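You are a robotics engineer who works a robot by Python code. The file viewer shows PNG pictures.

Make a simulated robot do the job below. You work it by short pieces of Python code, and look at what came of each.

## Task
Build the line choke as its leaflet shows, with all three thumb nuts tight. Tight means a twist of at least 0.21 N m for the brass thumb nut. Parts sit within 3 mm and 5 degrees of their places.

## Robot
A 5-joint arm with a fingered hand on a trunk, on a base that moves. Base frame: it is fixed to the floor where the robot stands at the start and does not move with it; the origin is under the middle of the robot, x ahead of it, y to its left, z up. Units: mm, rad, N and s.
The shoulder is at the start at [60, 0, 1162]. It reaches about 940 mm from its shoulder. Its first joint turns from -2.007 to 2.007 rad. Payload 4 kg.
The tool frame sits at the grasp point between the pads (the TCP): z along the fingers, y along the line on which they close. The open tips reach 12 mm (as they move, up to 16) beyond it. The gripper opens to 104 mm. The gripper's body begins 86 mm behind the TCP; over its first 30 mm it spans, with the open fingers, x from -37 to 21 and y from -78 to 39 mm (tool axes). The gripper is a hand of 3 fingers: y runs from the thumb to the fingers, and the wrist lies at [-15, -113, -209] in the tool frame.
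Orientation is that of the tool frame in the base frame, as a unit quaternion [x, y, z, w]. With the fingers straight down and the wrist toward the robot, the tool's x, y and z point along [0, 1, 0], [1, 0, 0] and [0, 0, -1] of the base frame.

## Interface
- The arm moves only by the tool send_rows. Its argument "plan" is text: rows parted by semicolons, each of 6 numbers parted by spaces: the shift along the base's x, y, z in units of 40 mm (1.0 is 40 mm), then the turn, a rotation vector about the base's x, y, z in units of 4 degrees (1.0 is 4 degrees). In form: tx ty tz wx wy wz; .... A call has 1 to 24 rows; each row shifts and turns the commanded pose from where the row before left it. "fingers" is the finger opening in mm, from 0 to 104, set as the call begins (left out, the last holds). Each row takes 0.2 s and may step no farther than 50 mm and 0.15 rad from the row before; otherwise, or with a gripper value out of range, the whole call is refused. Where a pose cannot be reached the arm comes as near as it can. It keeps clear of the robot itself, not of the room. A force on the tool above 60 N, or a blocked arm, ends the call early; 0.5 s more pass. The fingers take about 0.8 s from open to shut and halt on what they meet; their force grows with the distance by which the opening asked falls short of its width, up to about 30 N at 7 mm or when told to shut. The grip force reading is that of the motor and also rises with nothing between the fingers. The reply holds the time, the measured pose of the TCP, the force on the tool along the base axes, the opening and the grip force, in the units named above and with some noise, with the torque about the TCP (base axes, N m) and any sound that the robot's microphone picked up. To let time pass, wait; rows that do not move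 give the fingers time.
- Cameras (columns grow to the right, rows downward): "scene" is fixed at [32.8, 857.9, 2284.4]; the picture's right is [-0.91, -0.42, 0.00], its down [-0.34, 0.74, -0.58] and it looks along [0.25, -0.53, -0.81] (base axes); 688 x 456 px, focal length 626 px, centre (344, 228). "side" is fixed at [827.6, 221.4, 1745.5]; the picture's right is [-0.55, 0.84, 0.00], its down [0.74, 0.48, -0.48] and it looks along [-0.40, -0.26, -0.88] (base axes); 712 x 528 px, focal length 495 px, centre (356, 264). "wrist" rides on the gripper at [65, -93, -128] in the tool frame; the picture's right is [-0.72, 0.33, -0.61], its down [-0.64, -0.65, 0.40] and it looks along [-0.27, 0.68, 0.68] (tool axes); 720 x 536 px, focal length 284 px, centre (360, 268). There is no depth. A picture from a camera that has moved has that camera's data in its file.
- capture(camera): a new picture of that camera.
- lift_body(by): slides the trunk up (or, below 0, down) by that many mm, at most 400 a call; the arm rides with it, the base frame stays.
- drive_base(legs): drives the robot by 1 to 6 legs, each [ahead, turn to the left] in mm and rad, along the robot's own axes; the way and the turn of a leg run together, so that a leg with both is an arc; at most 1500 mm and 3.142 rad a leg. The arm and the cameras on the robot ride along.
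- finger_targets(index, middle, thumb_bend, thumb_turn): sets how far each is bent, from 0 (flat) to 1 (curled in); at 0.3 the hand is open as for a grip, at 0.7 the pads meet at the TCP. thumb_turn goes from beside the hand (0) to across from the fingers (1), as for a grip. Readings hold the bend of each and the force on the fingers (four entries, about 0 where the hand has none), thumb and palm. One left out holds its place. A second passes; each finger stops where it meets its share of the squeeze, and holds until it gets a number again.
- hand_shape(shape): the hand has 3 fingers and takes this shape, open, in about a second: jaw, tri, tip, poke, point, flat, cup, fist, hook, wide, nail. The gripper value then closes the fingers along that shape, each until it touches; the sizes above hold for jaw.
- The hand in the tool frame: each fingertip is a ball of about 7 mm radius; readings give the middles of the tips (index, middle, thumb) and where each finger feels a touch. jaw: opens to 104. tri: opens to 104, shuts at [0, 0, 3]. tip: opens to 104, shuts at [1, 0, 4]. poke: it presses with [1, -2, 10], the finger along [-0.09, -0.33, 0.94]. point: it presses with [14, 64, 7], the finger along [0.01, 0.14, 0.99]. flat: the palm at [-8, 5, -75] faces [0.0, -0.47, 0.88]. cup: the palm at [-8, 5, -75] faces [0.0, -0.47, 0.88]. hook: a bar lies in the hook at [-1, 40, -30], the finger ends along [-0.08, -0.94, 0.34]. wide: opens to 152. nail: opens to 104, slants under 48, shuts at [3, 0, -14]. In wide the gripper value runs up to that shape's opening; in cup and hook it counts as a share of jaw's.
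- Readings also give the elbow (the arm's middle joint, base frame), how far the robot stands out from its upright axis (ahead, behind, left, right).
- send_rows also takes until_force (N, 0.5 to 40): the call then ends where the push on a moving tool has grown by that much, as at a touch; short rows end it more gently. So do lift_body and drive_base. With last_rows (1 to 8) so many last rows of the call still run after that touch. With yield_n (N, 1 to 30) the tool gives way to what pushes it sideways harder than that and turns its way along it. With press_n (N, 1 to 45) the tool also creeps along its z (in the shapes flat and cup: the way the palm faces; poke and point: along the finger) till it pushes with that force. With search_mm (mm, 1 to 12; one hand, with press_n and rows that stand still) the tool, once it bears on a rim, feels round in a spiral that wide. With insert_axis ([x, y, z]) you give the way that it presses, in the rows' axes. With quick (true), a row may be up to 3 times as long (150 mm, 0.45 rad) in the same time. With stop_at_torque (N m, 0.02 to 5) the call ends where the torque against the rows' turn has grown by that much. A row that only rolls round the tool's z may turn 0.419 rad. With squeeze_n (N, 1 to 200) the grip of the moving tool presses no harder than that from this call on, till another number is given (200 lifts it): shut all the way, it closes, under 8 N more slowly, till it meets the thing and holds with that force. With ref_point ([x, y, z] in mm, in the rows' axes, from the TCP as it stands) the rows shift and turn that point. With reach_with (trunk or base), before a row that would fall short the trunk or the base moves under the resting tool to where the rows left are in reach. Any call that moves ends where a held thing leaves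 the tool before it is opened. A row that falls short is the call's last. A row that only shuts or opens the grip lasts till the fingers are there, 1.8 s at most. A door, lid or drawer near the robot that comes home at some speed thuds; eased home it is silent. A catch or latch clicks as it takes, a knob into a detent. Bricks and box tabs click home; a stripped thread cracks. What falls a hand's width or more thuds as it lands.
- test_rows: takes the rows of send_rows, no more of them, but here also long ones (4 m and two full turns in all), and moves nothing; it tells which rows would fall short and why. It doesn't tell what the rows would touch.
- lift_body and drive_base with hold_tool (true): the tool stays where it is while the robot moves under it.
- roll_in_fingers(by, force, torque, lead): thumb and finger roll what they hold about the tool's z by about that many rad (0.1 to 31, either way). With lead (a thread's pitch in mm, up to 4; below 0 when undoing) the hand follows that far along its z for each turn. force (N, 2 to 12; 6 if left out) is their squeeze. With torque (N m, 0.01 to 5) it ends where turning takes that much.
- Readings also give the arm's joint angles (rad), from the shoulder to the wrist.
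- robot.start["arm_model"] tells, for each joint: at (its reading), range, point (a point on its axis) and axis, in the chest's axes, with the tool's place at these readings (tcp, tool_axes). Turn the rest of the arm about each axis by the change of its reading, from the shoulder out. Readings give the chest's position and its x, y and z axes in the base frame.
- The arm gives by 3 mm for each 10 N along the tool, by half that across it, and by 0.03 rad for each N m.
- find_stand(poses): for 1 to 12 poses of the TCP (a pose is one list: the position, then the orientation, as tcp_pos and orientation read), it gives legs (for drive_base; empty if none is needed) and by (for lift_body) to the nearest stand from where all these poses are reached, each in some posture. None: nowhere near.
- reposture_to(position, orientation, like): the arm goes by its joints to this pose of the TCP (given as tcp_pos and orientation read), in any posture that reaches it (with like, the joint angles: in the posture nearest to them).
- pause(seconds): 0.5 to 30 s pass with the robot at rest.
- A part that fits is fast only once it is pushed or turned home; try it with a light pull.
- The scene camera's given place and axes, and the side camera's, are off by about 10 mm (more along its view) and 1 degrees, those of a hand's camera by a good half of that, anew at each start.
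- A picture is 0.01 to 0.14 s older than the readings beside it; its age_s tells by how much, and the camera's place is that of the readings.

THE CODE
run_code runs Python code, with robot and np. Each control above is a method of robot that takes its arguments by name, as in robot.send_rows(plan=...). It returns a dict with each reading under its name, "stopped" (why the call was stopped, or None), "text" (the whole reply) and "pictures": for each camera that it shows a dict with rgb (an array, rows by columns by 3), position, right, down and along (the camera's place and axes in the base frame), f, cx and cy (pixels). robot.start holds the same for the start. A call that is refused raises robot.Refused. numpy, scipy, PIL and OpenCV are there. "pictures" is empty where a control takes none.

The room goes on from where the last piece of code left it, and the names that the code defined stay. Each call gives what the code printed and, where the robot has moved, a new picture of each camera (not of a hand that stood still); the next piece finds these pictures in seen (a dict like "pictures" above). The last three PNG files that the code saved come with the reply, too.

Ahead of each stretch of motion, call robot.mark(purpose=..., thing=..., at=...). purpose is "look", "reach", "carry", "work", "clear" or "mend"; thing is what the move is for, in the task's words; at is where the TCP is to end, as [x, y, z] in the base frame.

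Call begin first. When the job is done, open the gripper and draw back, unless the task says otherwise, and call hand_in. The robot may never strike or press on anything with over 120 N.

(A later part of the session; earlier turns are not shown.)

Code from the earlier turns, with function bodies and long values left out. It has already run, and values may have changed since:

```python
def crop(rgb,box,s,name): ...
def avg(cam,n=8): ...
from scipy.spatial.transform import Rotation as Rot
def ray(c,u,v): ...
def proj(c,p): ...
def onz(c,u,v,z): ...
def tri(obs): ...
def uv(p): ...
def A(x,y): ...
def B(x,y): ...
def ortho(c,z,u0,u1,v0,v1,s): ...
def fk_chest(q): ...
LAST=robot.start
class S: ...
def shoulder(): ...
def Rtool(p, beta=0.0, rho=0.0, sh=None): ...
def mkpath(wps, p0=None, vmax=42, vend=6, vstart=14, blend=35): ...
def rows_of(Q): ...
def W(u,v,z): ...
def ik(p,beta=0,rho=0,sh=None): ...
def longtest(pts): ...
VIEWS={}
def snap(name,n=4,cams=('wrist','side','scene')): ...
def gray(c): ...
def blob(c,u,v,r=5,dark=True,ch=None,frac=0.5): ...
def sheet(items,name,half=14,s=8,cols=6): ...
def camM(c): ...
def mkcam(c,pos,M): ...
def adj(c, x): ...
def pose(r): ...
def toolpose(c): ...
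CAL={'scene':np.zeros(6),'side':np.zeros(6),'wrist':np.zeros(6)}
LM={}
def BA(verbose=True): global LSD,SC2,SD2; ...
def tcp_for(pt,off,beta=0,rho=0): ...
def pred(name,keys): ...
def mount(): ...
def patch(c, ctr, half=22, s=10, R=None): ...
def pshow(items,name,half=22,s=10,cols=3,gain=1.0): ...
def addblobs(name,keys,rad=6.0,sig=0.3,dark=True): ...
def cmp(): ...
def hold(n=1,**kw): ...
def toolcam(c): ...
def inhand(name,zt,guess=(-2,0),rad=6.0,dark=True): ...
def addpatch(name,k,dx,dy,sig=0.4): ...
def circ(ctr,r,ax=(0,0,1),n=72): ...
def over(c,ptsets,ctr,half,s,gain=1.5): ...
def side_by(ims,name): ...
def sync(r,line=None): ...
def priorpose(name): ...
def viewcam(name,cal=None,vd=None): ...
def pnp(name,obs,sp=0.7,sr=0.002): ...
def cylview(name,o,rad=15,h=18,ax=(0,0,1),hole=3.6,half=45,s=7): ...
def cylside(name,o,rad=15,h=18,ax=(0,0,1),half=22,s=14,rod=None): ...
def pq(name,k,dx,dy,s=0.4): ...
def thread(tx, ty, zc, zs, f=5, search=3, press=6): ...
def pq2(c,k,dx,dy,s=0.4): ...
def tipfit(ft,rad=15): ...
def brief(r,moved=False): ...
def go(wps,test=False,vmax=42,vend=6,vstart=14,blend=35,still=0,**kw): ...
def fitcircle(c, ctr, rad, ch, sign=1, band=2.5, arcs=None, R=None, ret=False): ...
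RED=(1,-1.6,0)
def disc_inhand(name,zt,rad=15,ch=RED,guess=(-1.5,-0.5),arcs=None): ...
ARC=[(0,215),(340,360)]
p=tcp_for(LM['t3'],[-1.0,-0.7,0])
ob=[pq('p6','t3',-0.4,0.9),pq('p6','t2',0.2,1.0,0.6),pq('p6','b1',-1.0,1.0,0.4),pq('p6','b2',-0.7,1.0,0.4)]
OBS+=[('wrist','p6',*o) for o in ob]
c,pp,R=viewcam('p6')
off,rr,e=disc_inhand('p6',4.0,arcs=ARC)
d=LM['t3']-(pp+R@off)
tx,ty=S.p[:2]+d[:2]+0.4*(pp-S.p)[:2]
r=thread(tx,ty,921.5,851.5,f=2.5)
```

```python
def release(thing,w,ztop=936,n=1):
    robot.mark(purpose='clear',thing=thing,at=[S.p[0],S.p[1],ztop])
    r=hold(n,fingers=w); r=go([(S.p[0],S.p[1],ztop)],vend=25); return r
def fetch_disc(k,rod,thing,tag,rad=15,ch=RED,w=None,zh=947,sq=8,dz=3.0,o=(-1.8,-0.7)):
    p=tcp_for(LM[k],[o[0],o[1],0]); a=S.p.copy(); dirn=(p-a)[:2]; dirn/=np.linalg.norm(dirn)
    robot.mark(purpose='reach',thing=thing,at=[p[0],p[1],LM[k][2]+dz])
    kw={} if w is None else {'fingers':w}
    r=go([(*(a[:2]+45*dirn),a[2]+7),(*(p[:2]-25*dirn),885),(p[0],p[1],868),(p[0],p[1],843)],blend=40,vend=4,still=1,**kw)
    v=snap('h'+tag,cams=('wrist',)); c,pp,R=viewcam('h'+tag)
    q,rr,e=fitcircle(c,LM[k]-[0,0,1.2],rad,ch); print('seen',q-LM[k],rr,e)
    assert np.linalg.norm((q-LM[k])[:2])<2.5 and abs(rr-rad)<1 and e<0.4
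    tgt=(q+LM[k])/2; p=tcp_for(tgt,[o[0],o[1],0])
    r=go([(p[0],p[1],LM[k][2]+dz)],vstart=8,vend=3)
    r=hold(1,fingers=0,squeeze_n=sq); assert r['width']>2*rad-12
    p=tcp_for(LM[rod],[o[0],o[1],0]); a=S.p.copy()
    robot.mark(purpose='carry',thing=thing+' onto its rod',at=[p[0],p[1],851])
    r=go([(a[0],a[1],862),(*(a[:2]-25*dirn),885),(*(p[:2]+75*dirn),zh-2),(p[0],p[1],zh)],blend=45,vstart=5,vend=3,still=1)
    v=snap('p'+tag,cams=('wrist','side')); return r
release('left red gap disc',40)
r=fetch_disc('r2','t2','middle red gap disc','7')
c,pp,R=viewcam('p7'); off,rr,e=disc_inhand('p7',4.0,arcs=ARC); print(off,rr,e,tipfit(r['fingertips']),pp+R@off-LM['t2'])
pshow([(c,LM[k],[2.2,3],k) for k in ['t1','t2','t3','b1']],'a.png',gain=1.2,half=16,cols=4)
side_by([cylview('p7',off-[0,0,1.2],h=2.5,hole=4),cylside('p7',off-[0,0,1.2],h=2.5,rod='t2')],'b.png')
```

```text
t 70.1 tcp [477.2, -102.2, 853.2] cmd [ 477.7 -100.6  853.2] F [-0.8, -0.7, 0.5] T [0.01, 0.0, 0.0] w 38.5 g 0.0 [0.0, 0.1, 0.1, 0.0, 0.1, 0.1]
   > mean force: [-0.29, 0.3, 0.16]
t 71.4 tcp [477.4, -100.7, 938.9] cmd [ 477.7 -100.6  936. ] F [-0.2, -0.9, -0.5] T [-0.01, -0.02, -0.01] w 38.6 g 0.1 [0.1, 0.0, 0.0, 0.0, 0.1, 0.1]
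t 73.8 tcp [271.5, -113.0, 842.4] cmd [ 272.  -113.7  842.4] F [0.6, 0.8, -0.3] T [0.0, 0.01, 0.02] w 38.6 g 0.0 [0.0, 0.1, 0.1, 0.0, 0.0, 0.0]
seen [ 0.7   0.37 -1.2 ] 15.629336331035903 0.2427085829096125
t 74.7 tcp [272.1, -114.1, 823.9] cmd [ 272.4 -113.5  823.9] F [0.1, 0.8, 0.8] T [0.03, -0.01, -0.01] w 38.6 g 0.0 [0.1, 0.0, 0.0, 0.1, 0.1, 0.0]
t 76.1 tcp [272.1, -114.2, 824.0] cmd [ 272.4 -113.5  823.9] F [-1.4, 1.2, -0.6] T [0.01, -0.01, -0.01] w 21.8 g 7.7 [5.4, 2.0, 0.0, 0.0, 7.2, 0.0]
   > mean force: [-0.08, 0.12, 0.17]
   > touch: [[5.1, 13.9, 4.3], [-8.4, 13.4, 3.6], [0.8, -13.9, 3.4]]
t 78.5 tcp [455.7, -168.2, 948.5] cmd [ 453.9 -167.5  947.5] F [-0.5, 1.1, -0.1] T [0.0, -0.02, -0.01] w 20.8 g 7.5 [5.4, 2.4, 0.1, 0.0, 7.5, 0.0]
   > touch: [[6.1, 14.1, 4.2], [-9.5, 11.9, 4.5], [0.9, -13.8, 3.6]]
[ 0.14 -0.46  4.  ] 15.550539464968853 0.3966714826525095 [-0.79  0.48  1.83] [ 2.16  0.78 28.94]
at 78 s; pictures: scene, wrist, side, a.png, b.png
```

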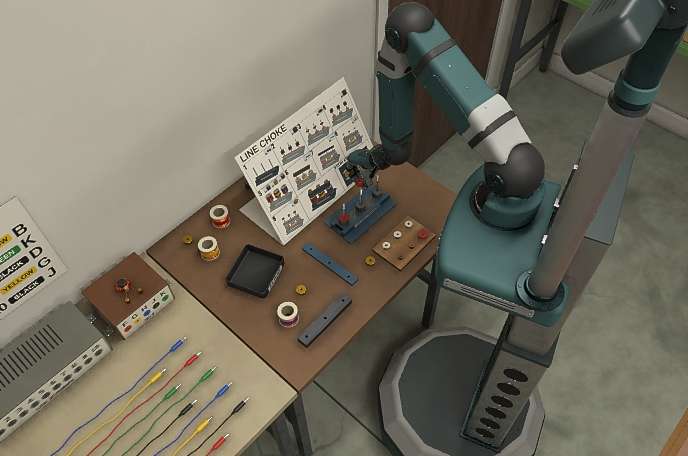

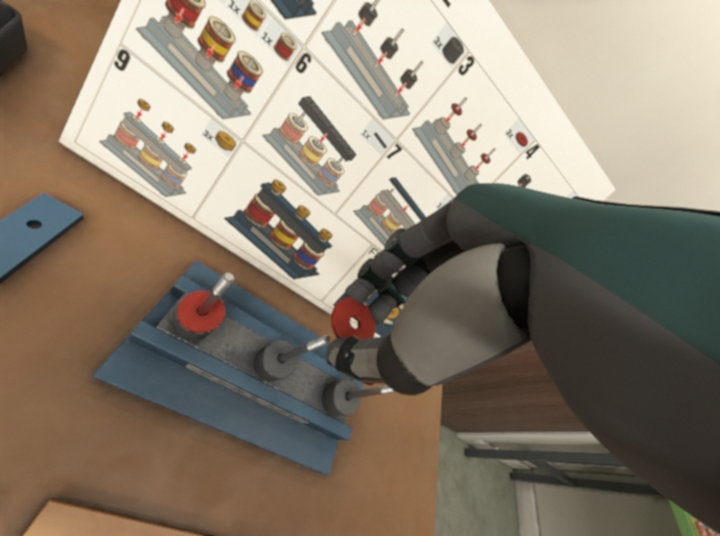

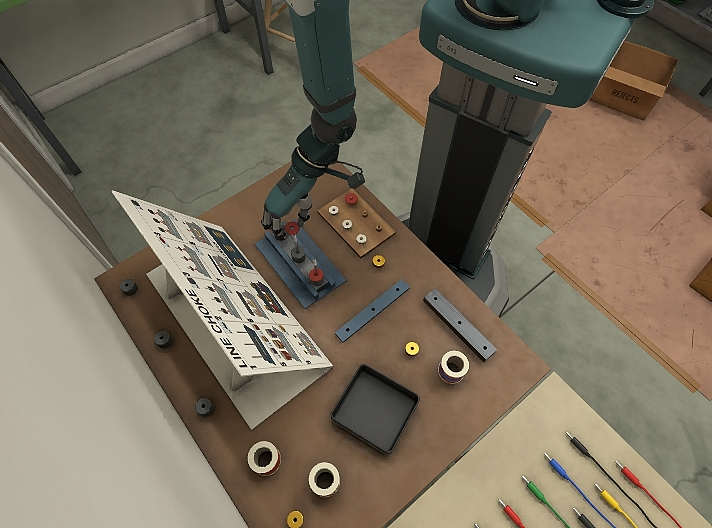

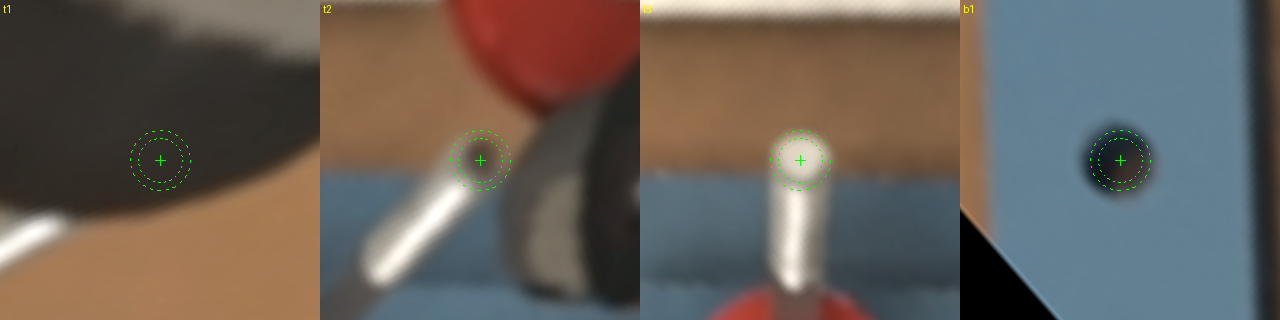

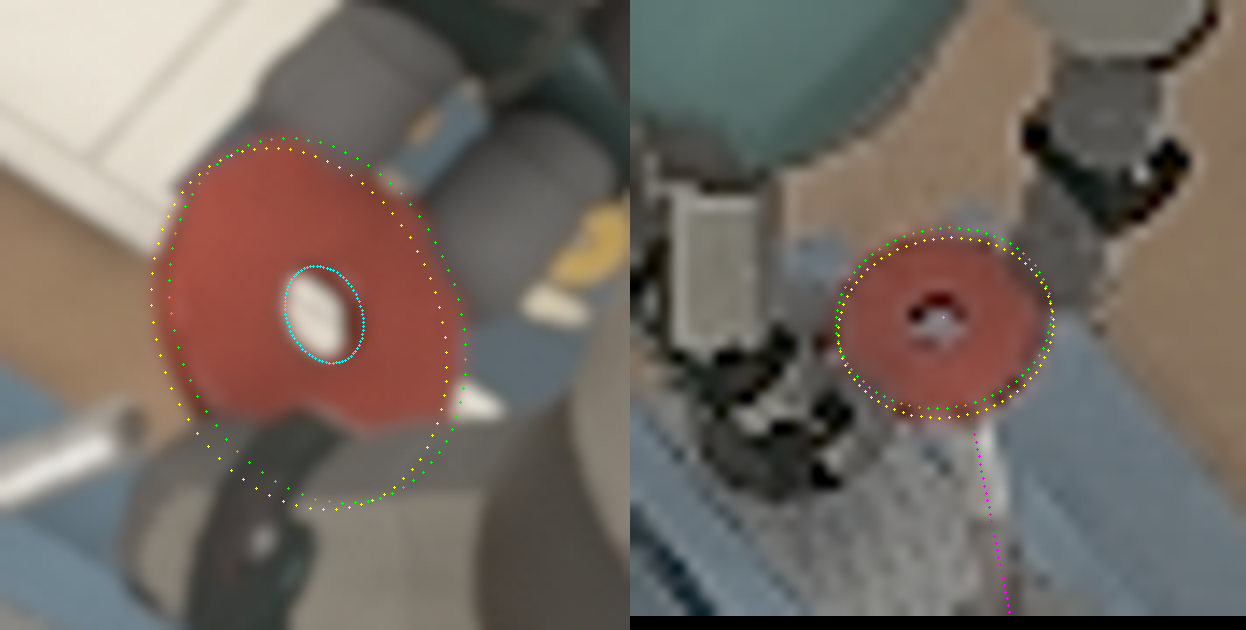

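```python
off=np.array([-0.3,0.0,4.3]); d=LM['t2']-(pp+R@off); print(pp-S.p,d)
tx,ty=S.p[:2]+d[:2]+0.4*(pp-S.p)[:2]; print(tx,ty)
r=thread(tx,ty,921.5,851.5,f=2.5)
if r['tcp_pos'][2]<858:
    release('middle red gap disc',40)
    r=fetch_disc('r1','t1','right red gap disc','8')
    c,pp,R=viewcam('p8'); off,rr,e=disc_inhand('p8',4.3,arcs=ARC); print(off,rr,e,tipfit(r['fingertips']),pp+R@off-LM['t1'])
    pshow([(c,LM[k],[2.2,3],k) for k in ['t1','t2','t3']],'a.png',gain=1.2,half=16,cols=4)
    side_by([cylview('p8',off-[0,0,1.2],h=2.5,hole=4),cylside('p8',off-[0,0,1.2],h=2.5,rod='t1')],'b.png')
```

```text
[ 1.13 -0.88  1.06] [ -2.39  -0.18 -28.64]
451.9224248015793 -168.0296337028931
t 79.3 tcp [452.2, -169.1, 926.3] cmd [ 451.9 -168.   925.7] F [0.0, -0.7, -0.1] T [0.03, 0.03, 0.0] w 20.8 g 8.1 [5.3, 2.3, 0.0, 0.0, 7.5, 0.0]
   > touch: [[6.1, 13.4, 4.0], [-8.9, 12.1, 4.0], [1.0, -13.6, 3.3]]
t 83.2 tcp [451.3, -169.4, 855.0] cmd [ 451.9 -168.   855. ] F [-0.6, 0.0, 0.4] T [-0.03, 0.01, -0.02] w 20.3 g 7.7 [4.9, 2.0, 0.0, 0.0, 7.0, 0.0]
   > touch: [[5.8, 14.0, 3.5], [-8.6, 11.9, 3.5], [0.6, -14.2, 3.4]]
   > stopped in row 17: the force on the tool changed by as much as was asked; the commanded pose now lies on the row's line, as far along as the tool got
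t 84.4 tcp [451.5, -169.5, 854.8] cmd [ 451.9 -168.   855. ] F [0.5, -0.6, 0.5] T [0.01, 0.01, 0.01] w 38.4 g 0.2 [0.0, 0.0, 0.0, 0.0, 0.0, 0.0]
   > mean force: [-0.1, -0.1, 0.35]
t 85.7 tcp [452.3, -169.0, 937.2] cmd [ 451.9 -168.   936. ] F [-0.4, 0.1, -0.4] T [0.0, 0.0, 0.0] w 38.4 g 0.0 [0.1, 0.1, 0.0, 0.0, 0.0, 0.0]
t 87.9 tcp [257.6, -162.7, 843.4] cmd [ 257.3 -161.   843.4] F [0.3, -1.0, -1.3] T [0.0, -0.02, 0.02] w 38.4 g 0.1 [0.0, 0.0, 0.1, 0.0, 0.1, 0.1]
seen [ 0.79 -0.2  -1.2 ] 15.664330445515237 0.239036249939665
t 88.8 tcp [256.1, -160.7, 823.4] cmd [ 257.7 -161.1  823.7] F [-0.4, 0.0, 0.7] T [-0.05, -0.02, 0.03] w 38.4 g 0.1 [0.1, 0.1, 0.0, 0.1, 0.1, 0.0]
t 89.9 tcp [256.2, -160.9, 823.7] cmd [ 257.7 -161.1  823.7] F [0.8, -0.5, -0.5] T [0.0, 0.03, 0.0] w 20.5 g 5.6 [1.9, 1.3, 0.1, 0.1, 2.5, 0.0]
   > mean force: [0.29, -0.2, -0.14]
   > touch: [[2.9, 11.8, 3.4], [-7.6, 11.2, 3.4], [-0.5, -16.8, 2.9]]
t 91.0 tcp [258.8, -160.2, 843.6] cmd [ 257.8 -161.1  843.6] F [-0.6, -0.3, 0.8] T [-0.02, 0.02, 0.01] w 4.2 g 0.1 [0.1, 0.1, 0.0, 0.0, 0.0, 0.0]
   > stopped in row 4: the held thing left the tool; the commanded pose is now the measured one
[-3.05 -3.04  4.3 ] 15.072500391761514 0.7620620082714424 [-5.81 -1.53  8.52] [-175.09   73.76  -76.3 ]
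at 91 s; pictures: scene, wrist, side, a.png, b.png
```

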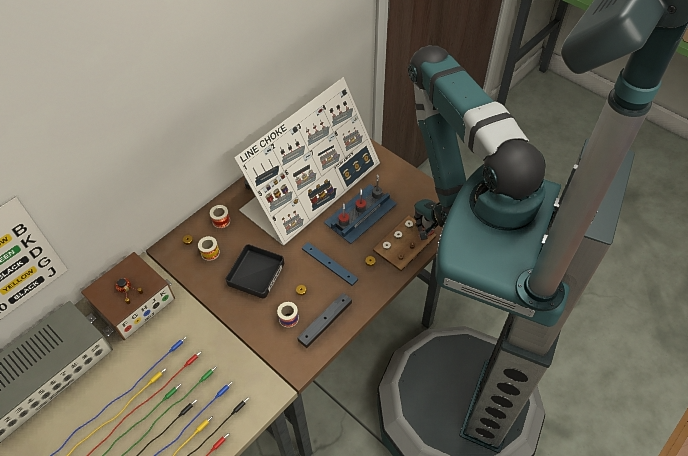

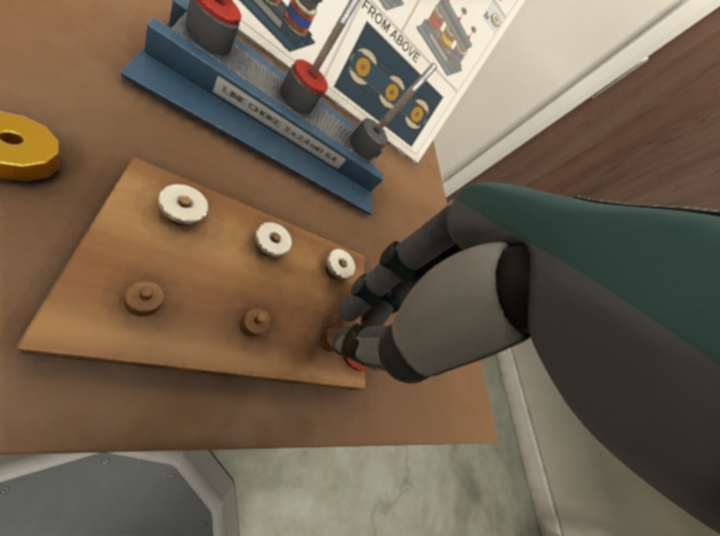

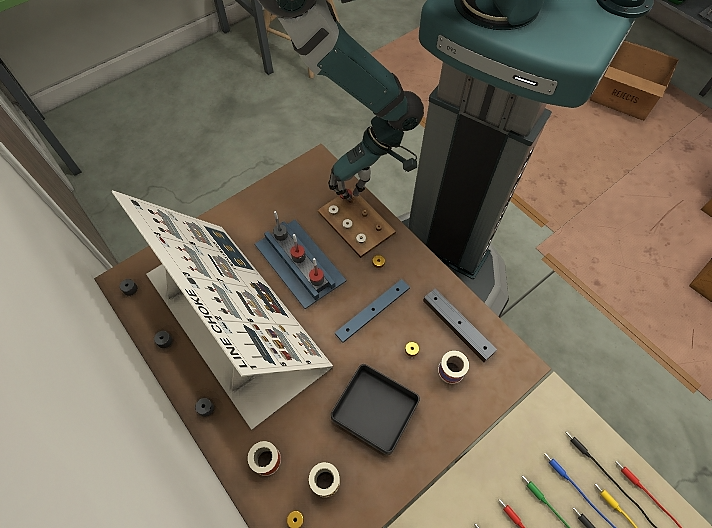

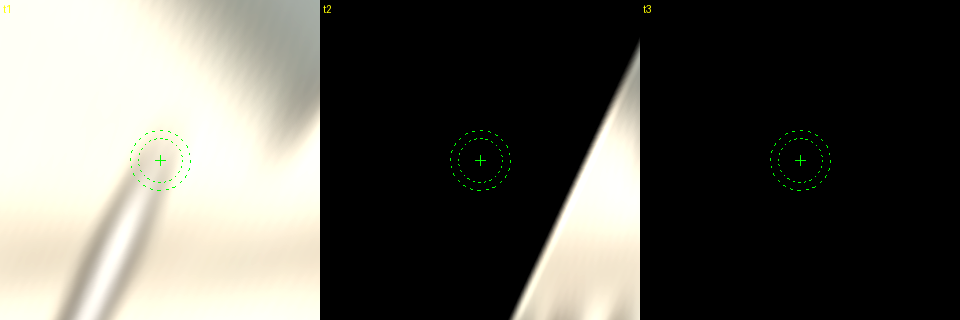

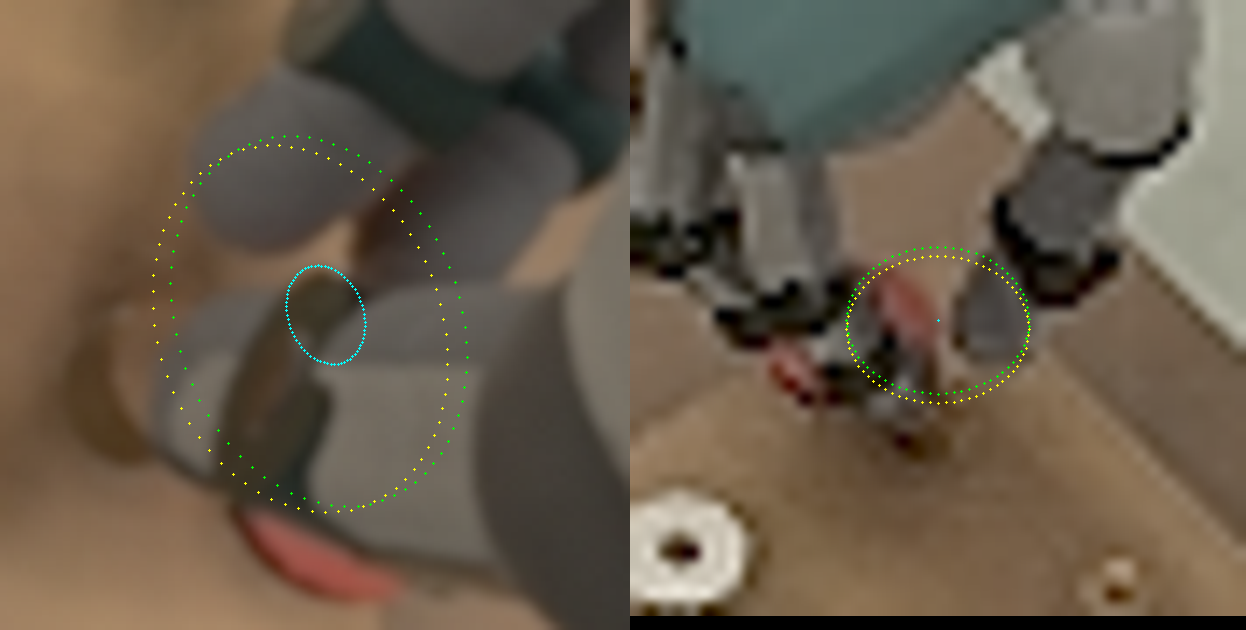

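```python
S.p=np.array(LAST['tcp_pos']); S.R=Rot.from_quat(LAST['orientation']).as_matrix(); S.nz=9
v=snap('m1')
crop(v['wrist']['rgb'],(260,220,460,420),5,'a.png')
crop(v['side']['rgb'],(310,160,400,260),10,'b.png')
crop(v['scene']['rgb'],(370,190,460,280),10,'c.png')
c=viewcam('m1')[0]
for k in ['w1','w2','w3']: print(k,fitcircle(c,LM[k]-[0,0,1.2],11,(0,0,1))[0]-LM[k])
print(onz(c,357,366,808),uv(onz(c,357,366,808)),uv(LM['r1']),uv(LM['k4']),uv(LM['k3']))
```

```text
w1 [ 0.88 -2.22 -1.2 ]
w2 [ 0.15 -0.8  -1.2 ]
w3 [-0.44 -1.11 -1.2 ]
[ 235.95 -180.77  808.  ] [-98.52 280.43 808.  ] [-74.44 293.21 820.99] [-103.81  370.76  806.12] [-103.79  268.26  808.68]
at 91 s; pictures: a.png, b.png, c.png
```

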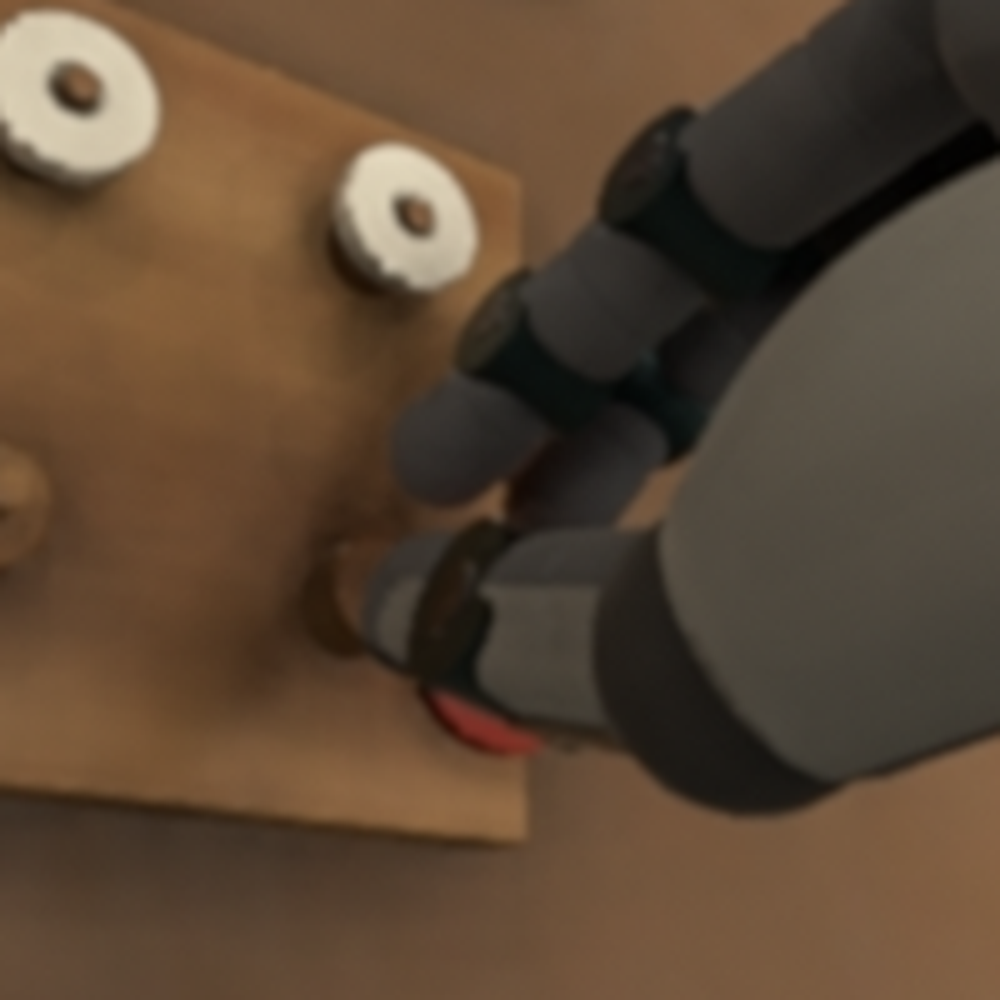

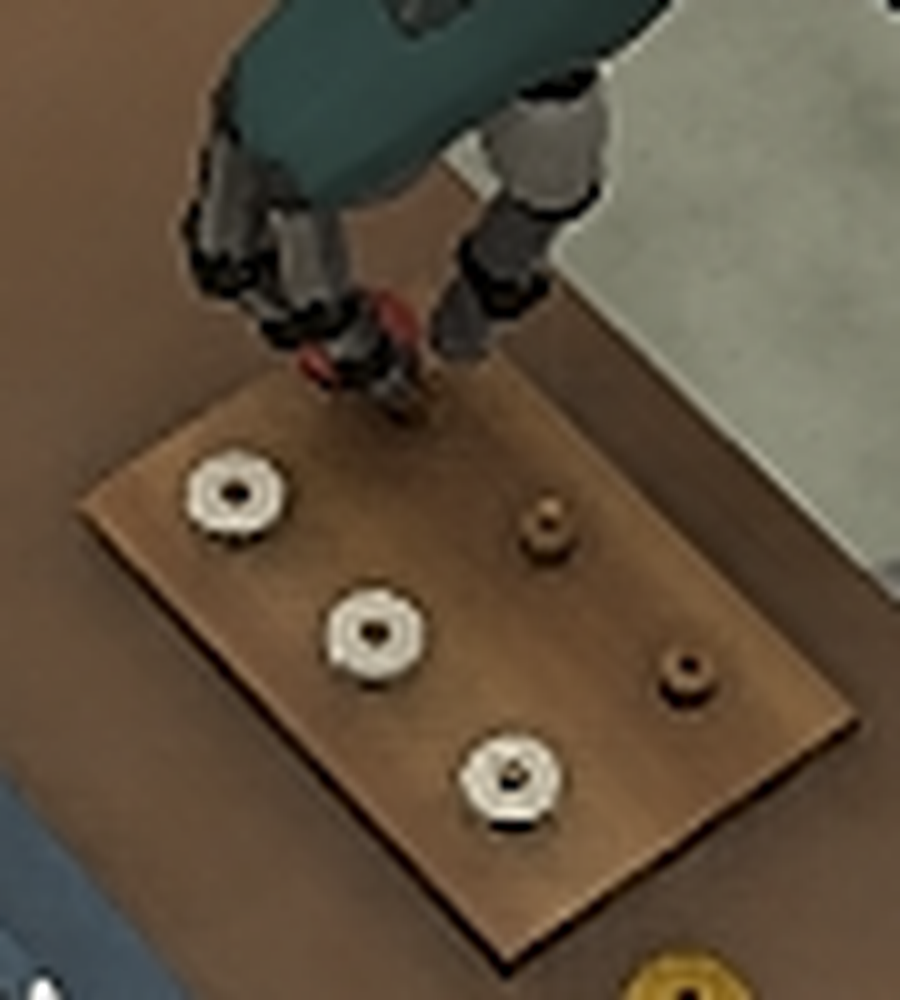

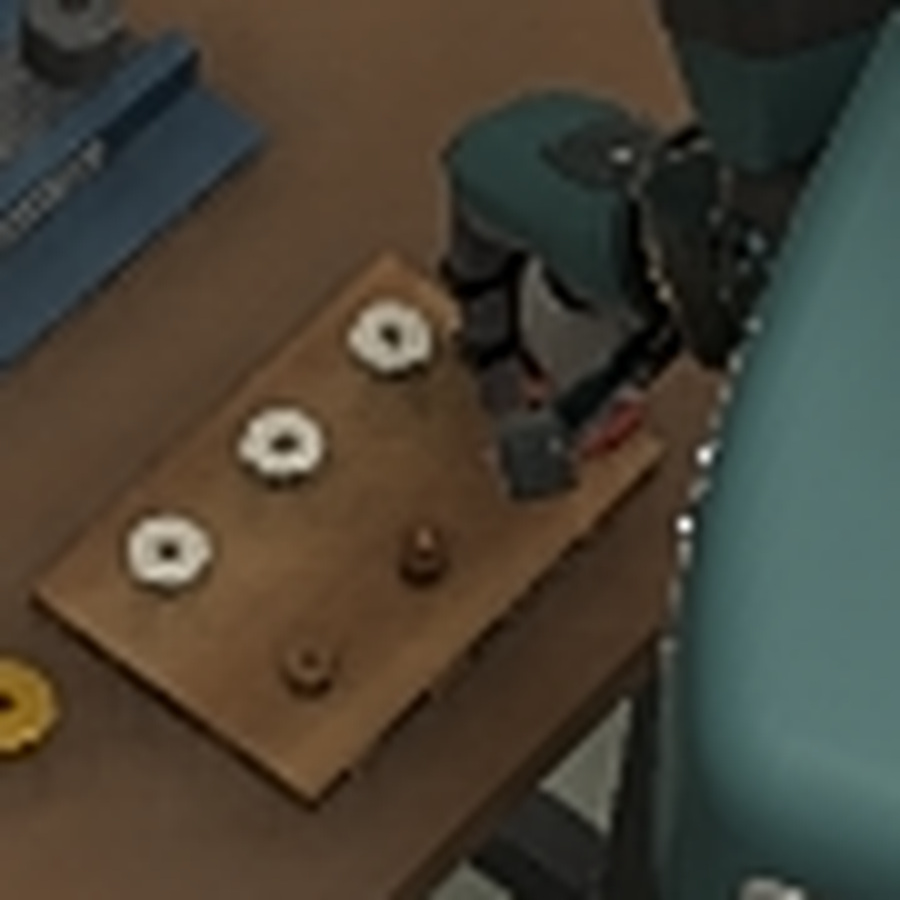

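```python
p=tcp_for(W(-97,296,0),[-1.8,-0.7,0])
robot.mark(purpose='mend',thing='right red gap disc, slipped onto the board',at=[p[0],p[1],845])
r=go([(p[0],p[1],846)],fingers=46,vstart=6,vend=4,still=2)
v=snap('m2'); c=viewcam('m2')[0]
crop(v['wrist']['rgb'],(260,240,420,400),6,'a.png')
crop(v['side']['rgb'],(310,160,400,260),10,'b.png')
pshow([(c,W(-97,296,809),[4,15],'disc'),(adj(v['side'],CAL['side']),W(-97,296,809),[4,15],'disc')],'c.png',half=35,s=8)
```

```text
t 92.2 tcp [252.8, -182.6, 846.4] cmd [ 253.  -183.4  846. ] F [-0.1, -0.5, 0.0] T [0.02, -0.05, 0.03] w 45.0 g 0.1 [0.0, 0.0, 0.0, 0.0, 0.1, 0.1]
   > mean force: [0.29, -0.08, 0.21]
at 92 s; pictures: scene, wrist, side, a.png, b.png, c.png
```

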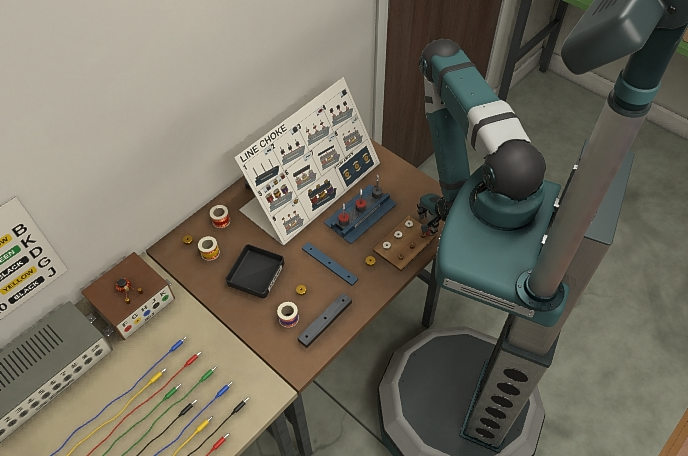

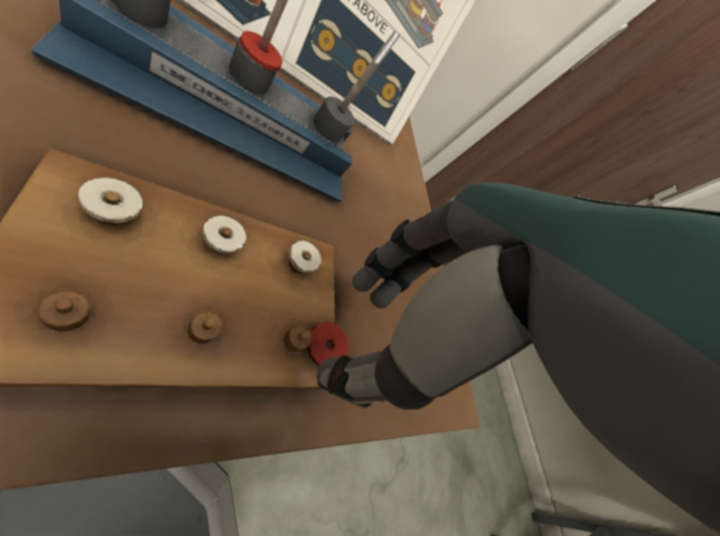

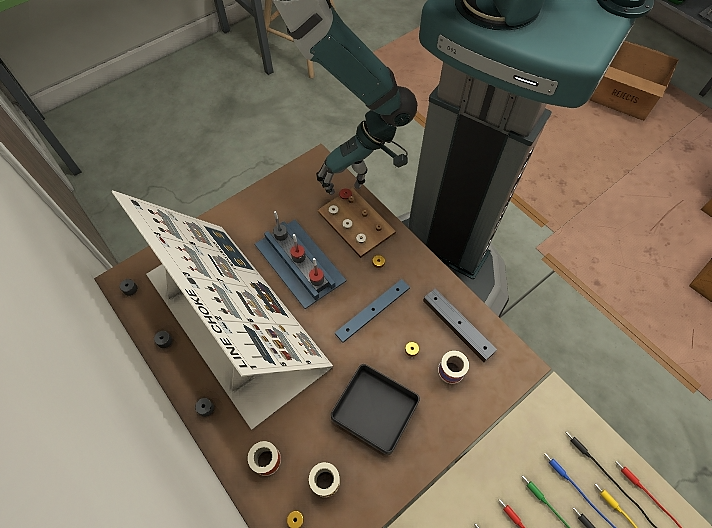

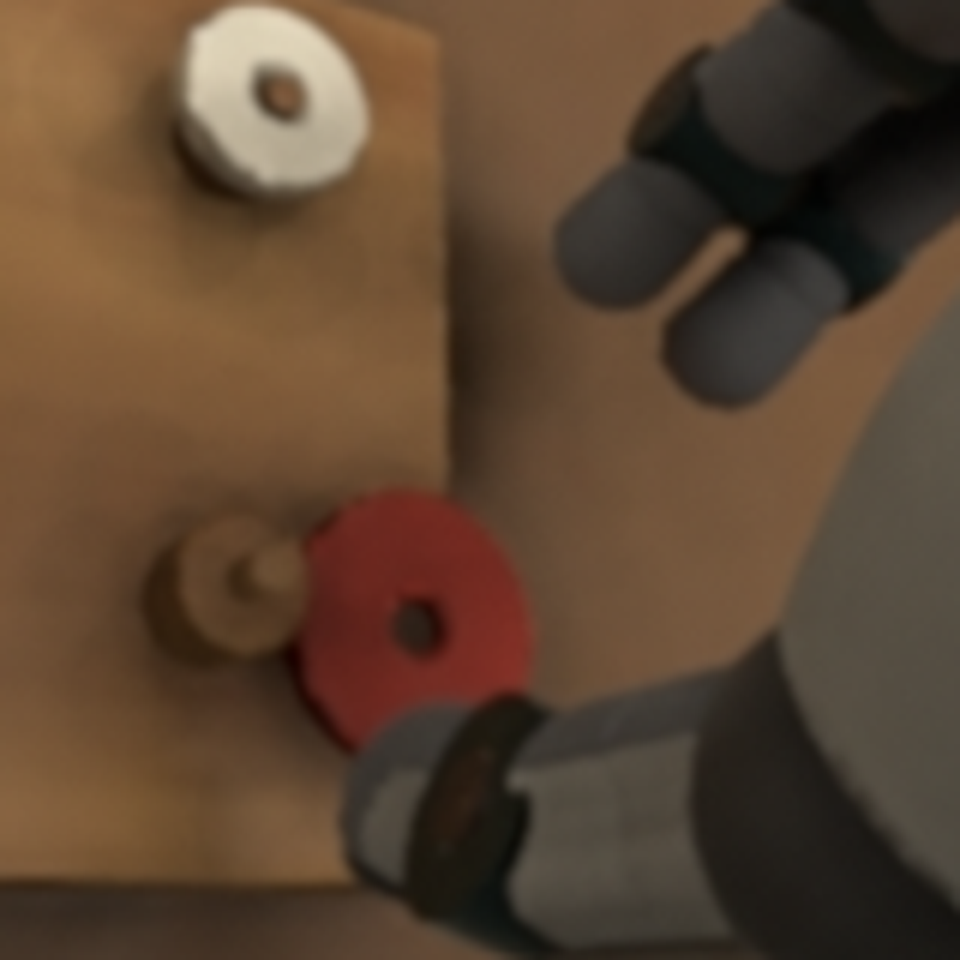

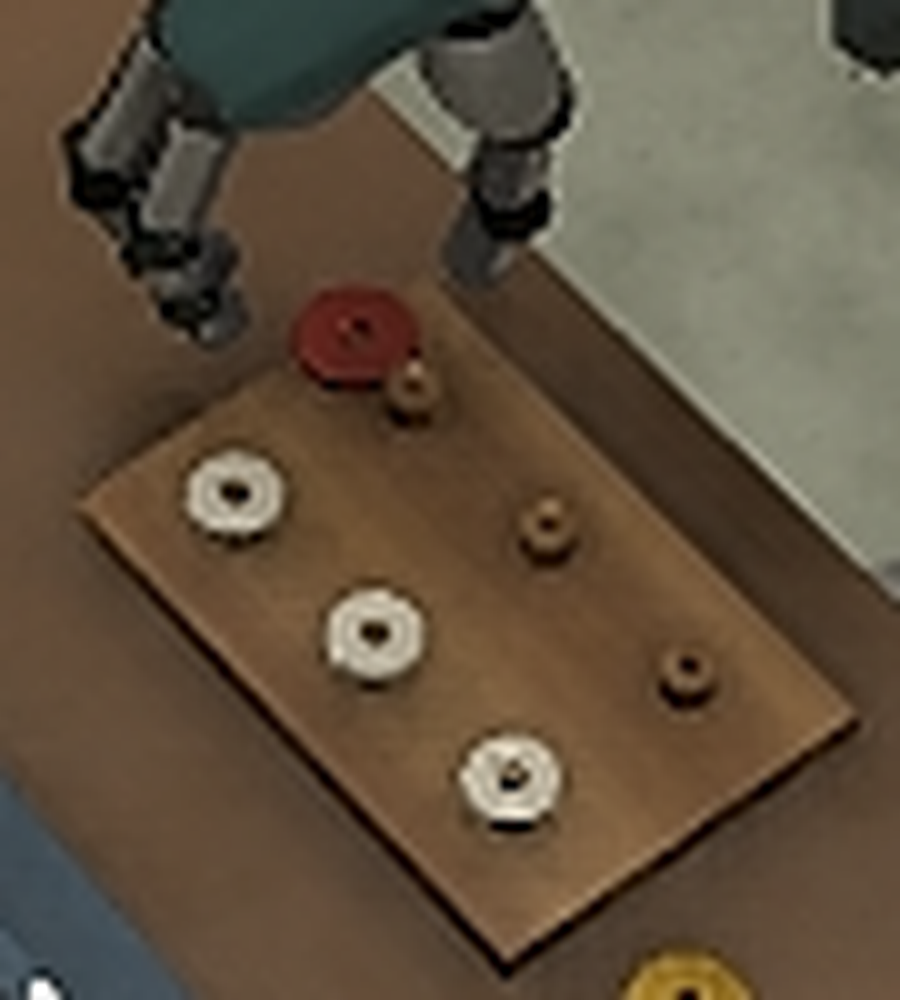

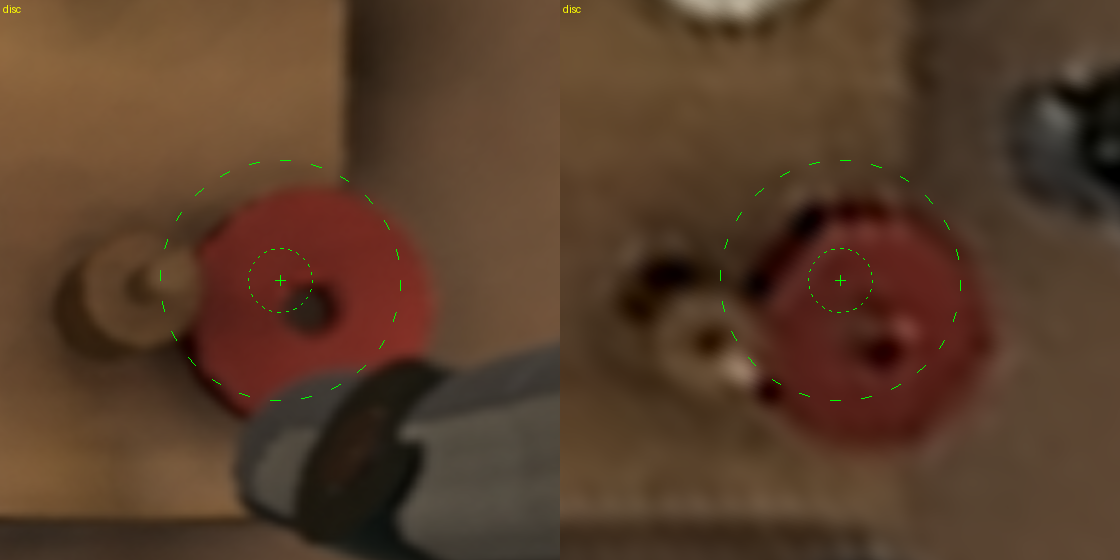

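```python
c=viewcam('m2')[0]; cs=adj(VIEWS['m2']['side'],CAL['side'])
q1=fitcircle(c,W(-100,292,809),15,RED,arcs=[(0,150),(320,360)],band=3); q2=fitcircle(cs,W(-101,289,809),15,RED,band=4); print(q1,q2)
D,e=tri([(c,*proj(c,q1[0])),(cs,*proj(cs,q2[0]))]); print(D,uv(D),e)
for k,(a,b) in {'k4':(260+438/6,240+40/6)}.items(): print(tri([(c,a,b),(cs,310+8.0,160+50.5)]))
r=robot.hand_shape(shape='nail'); brief(r); print(r['fingertips'])
r=hold(1,fingers=42); print(r['fingertips'],r['bend'])
v=snap('m3',cams=('wrist','side'))
crop(v['wrist']['rgb'],(260,220,460,420),5,'a.png')
crop(v['side']['rgb'],(300,140,390,240),10,'b.png')
```

```text
(array([ 246.52, -186.38,  809.  ]), np.float64(15.390347826404408), np.float64(0.1189207964606176)) (array([ 244.83, -185.55,  809.  ]), np.float64(15.533411614847834), np.float64(0.23433103180919357))
[ 246.38 -184.51  811.56] [-98.84 291.51 811.56] [array([-0.11, -0.  ]), array([-0.01, -0.03])]
(array([ 318.88, -213.96,  808.03]), [array([-1.03, -0.05]), array([-0.17, -0.3 ])])
t 93.1 tcp [252.6, -182.5, 846.4] cmd [ 253.  -183.4  846. ] F [-0.2, 0.4, -0.3] T [0.01, 0.01, -0.03] w 92.1 g 0.0 [0.0, 0.0, 0.0, 0.0, 0.0, 0.1]
[[0.7, 57.9, 1.9], [-8.9, -3.8, -43.8], [-0.4, -57.8, 0.8]]
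t 94.8 tcp [252.7, -182.5, 846.4] cmd [ 253.  -183.4  846. ] F [-0.6, -0.1, -0.6] T [0.01, -0.01, -0.02] w 41.7 g 0.0 [0.1, 0.1, 0.1, 0.0, 0.1, 0.0]
   > mean force: [-0.02, 0.13, -0.08]
[[1.2, 27.9, -13.0], [-9.2, -3.5, -47.4], [0.8, -29.5, -15.4]] [0.63, 0.93, 0.42, 1.0]
at 95 s; pictures: scene, wrist, side, a.png, b.png
```

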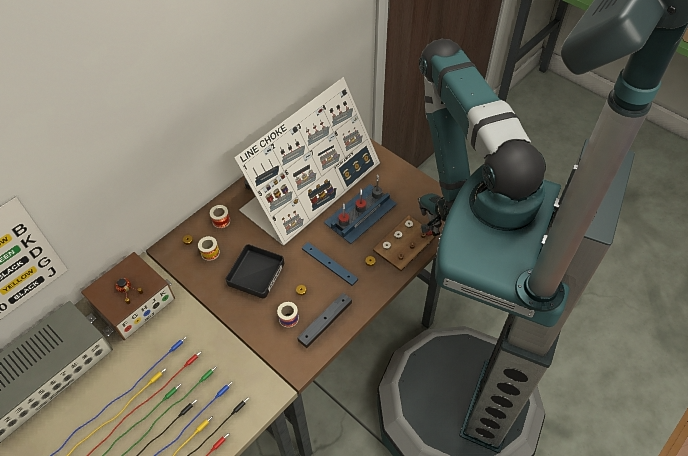

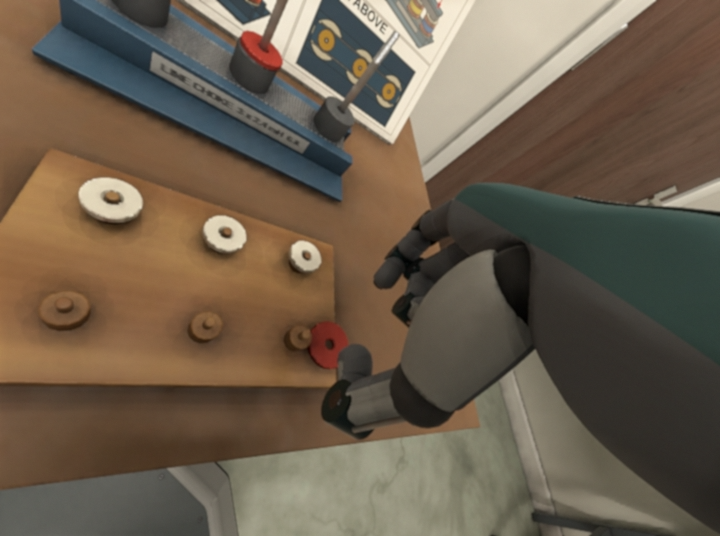

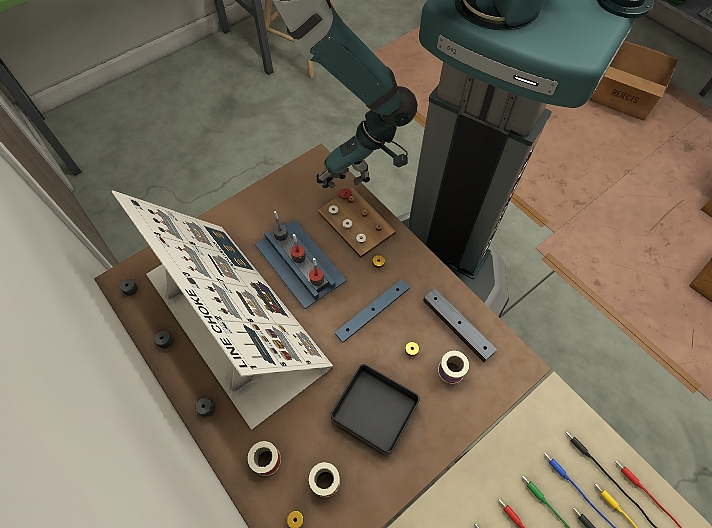

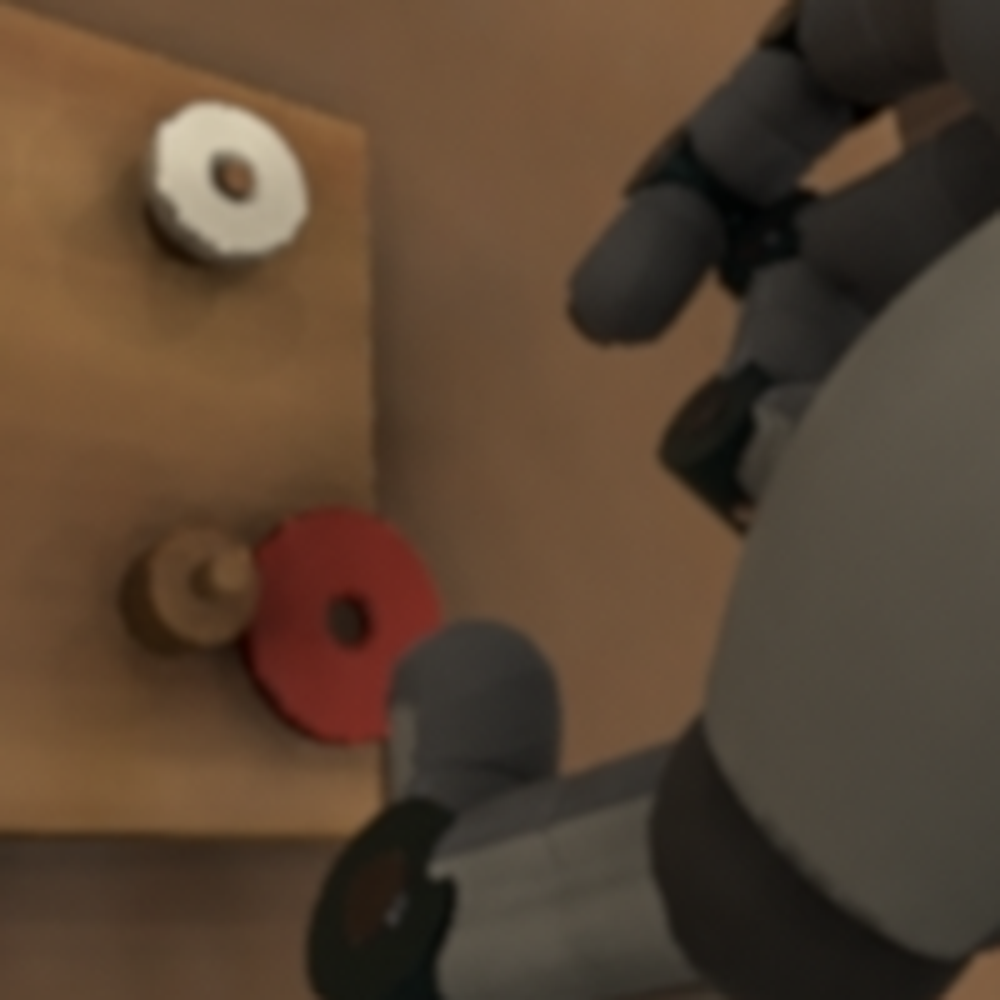

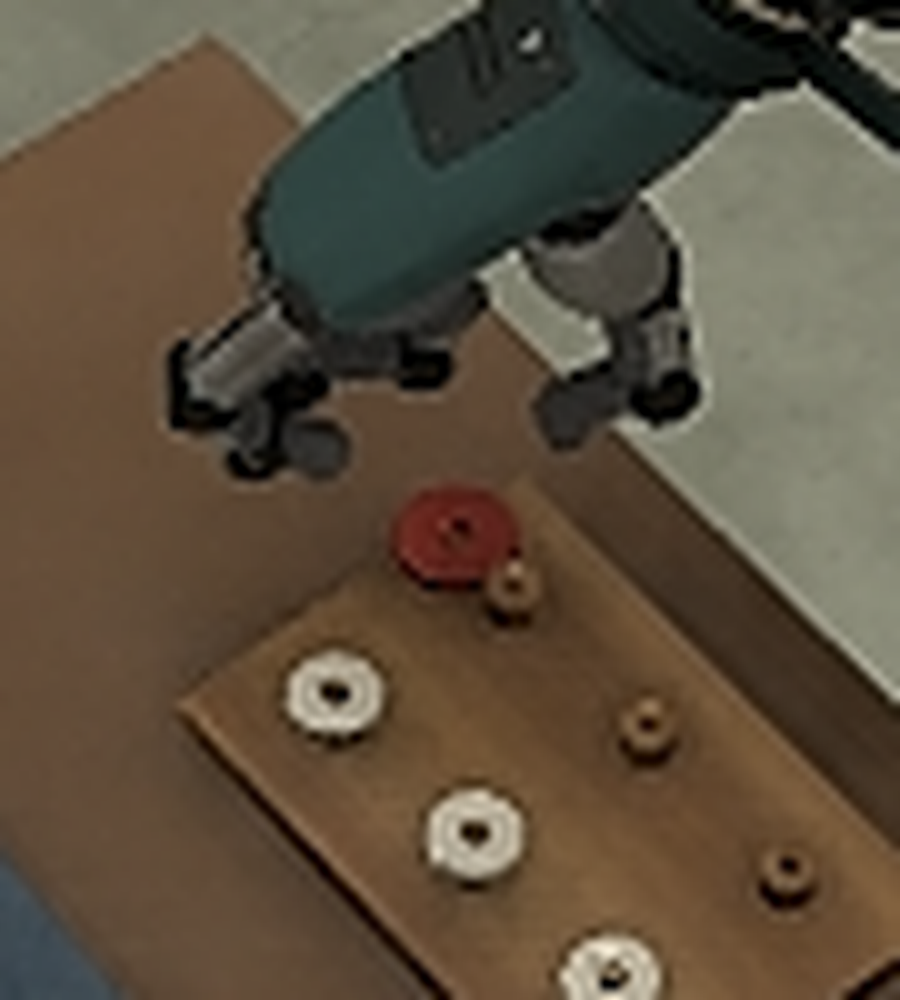

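```python
LM['d1']=np.array([246.4,-185.0,811.0])
b=-0.03
p=tcp_for(LM['d1'],[1.3,-0.8,-8.5],b,0); print(p)
robot.mark(purpose='mend',thing='right red gap disc, slipped onto the board',at=[p[0],p[1],802])
r=go([(p[0],p[1],825,b,0),(p[0],p[1],808,b,0)],vstart=8,vend=4,blend=10)
r=hold(4,press_n=3); print(r['fingertips'])
S.p[2]=r['tcp_pos'][2]
v=snap('m4',cams=('wrist','side'))
crop(v['wrist']['rgb'],(300,250,440,390),7,'a.png')
crop(v['side']['rgb'],(310,160,380,230),12,'b.png')
```

```text
[ 246.13 -186.65  802.53]
t 95.9 tcp [244.1, -186.7, 808.0] cmd [ 246.1 -186.7  808. ] F [-0.2, -0.3, 0.7] T [-0.01, -0.01, -0.02] w 41.8 g 0.0 [0.1, 0.0, 0.0, 0.0, 0.0, 0.1]
t 97.0 tcp [246.1, -187.3, 804.4] cmd [ 246.1 -186.7  808. ] F [0.3, 0.2, 0.8] T [-0.01, 0.02, -0.02] w 41.8 g 0.0 [0.0, 0.0, 0.1, 0.1, 0.1, 0.0]
   > mean force: [0.11, -0.03, 0.09]
[[1.2, 27.9, -13.0], [-9.2, -3.5, -47.4], [0.8, -29.5, -15.4]]
at 97 s; pictures: scene, wrist, side, a.png, b.png
```

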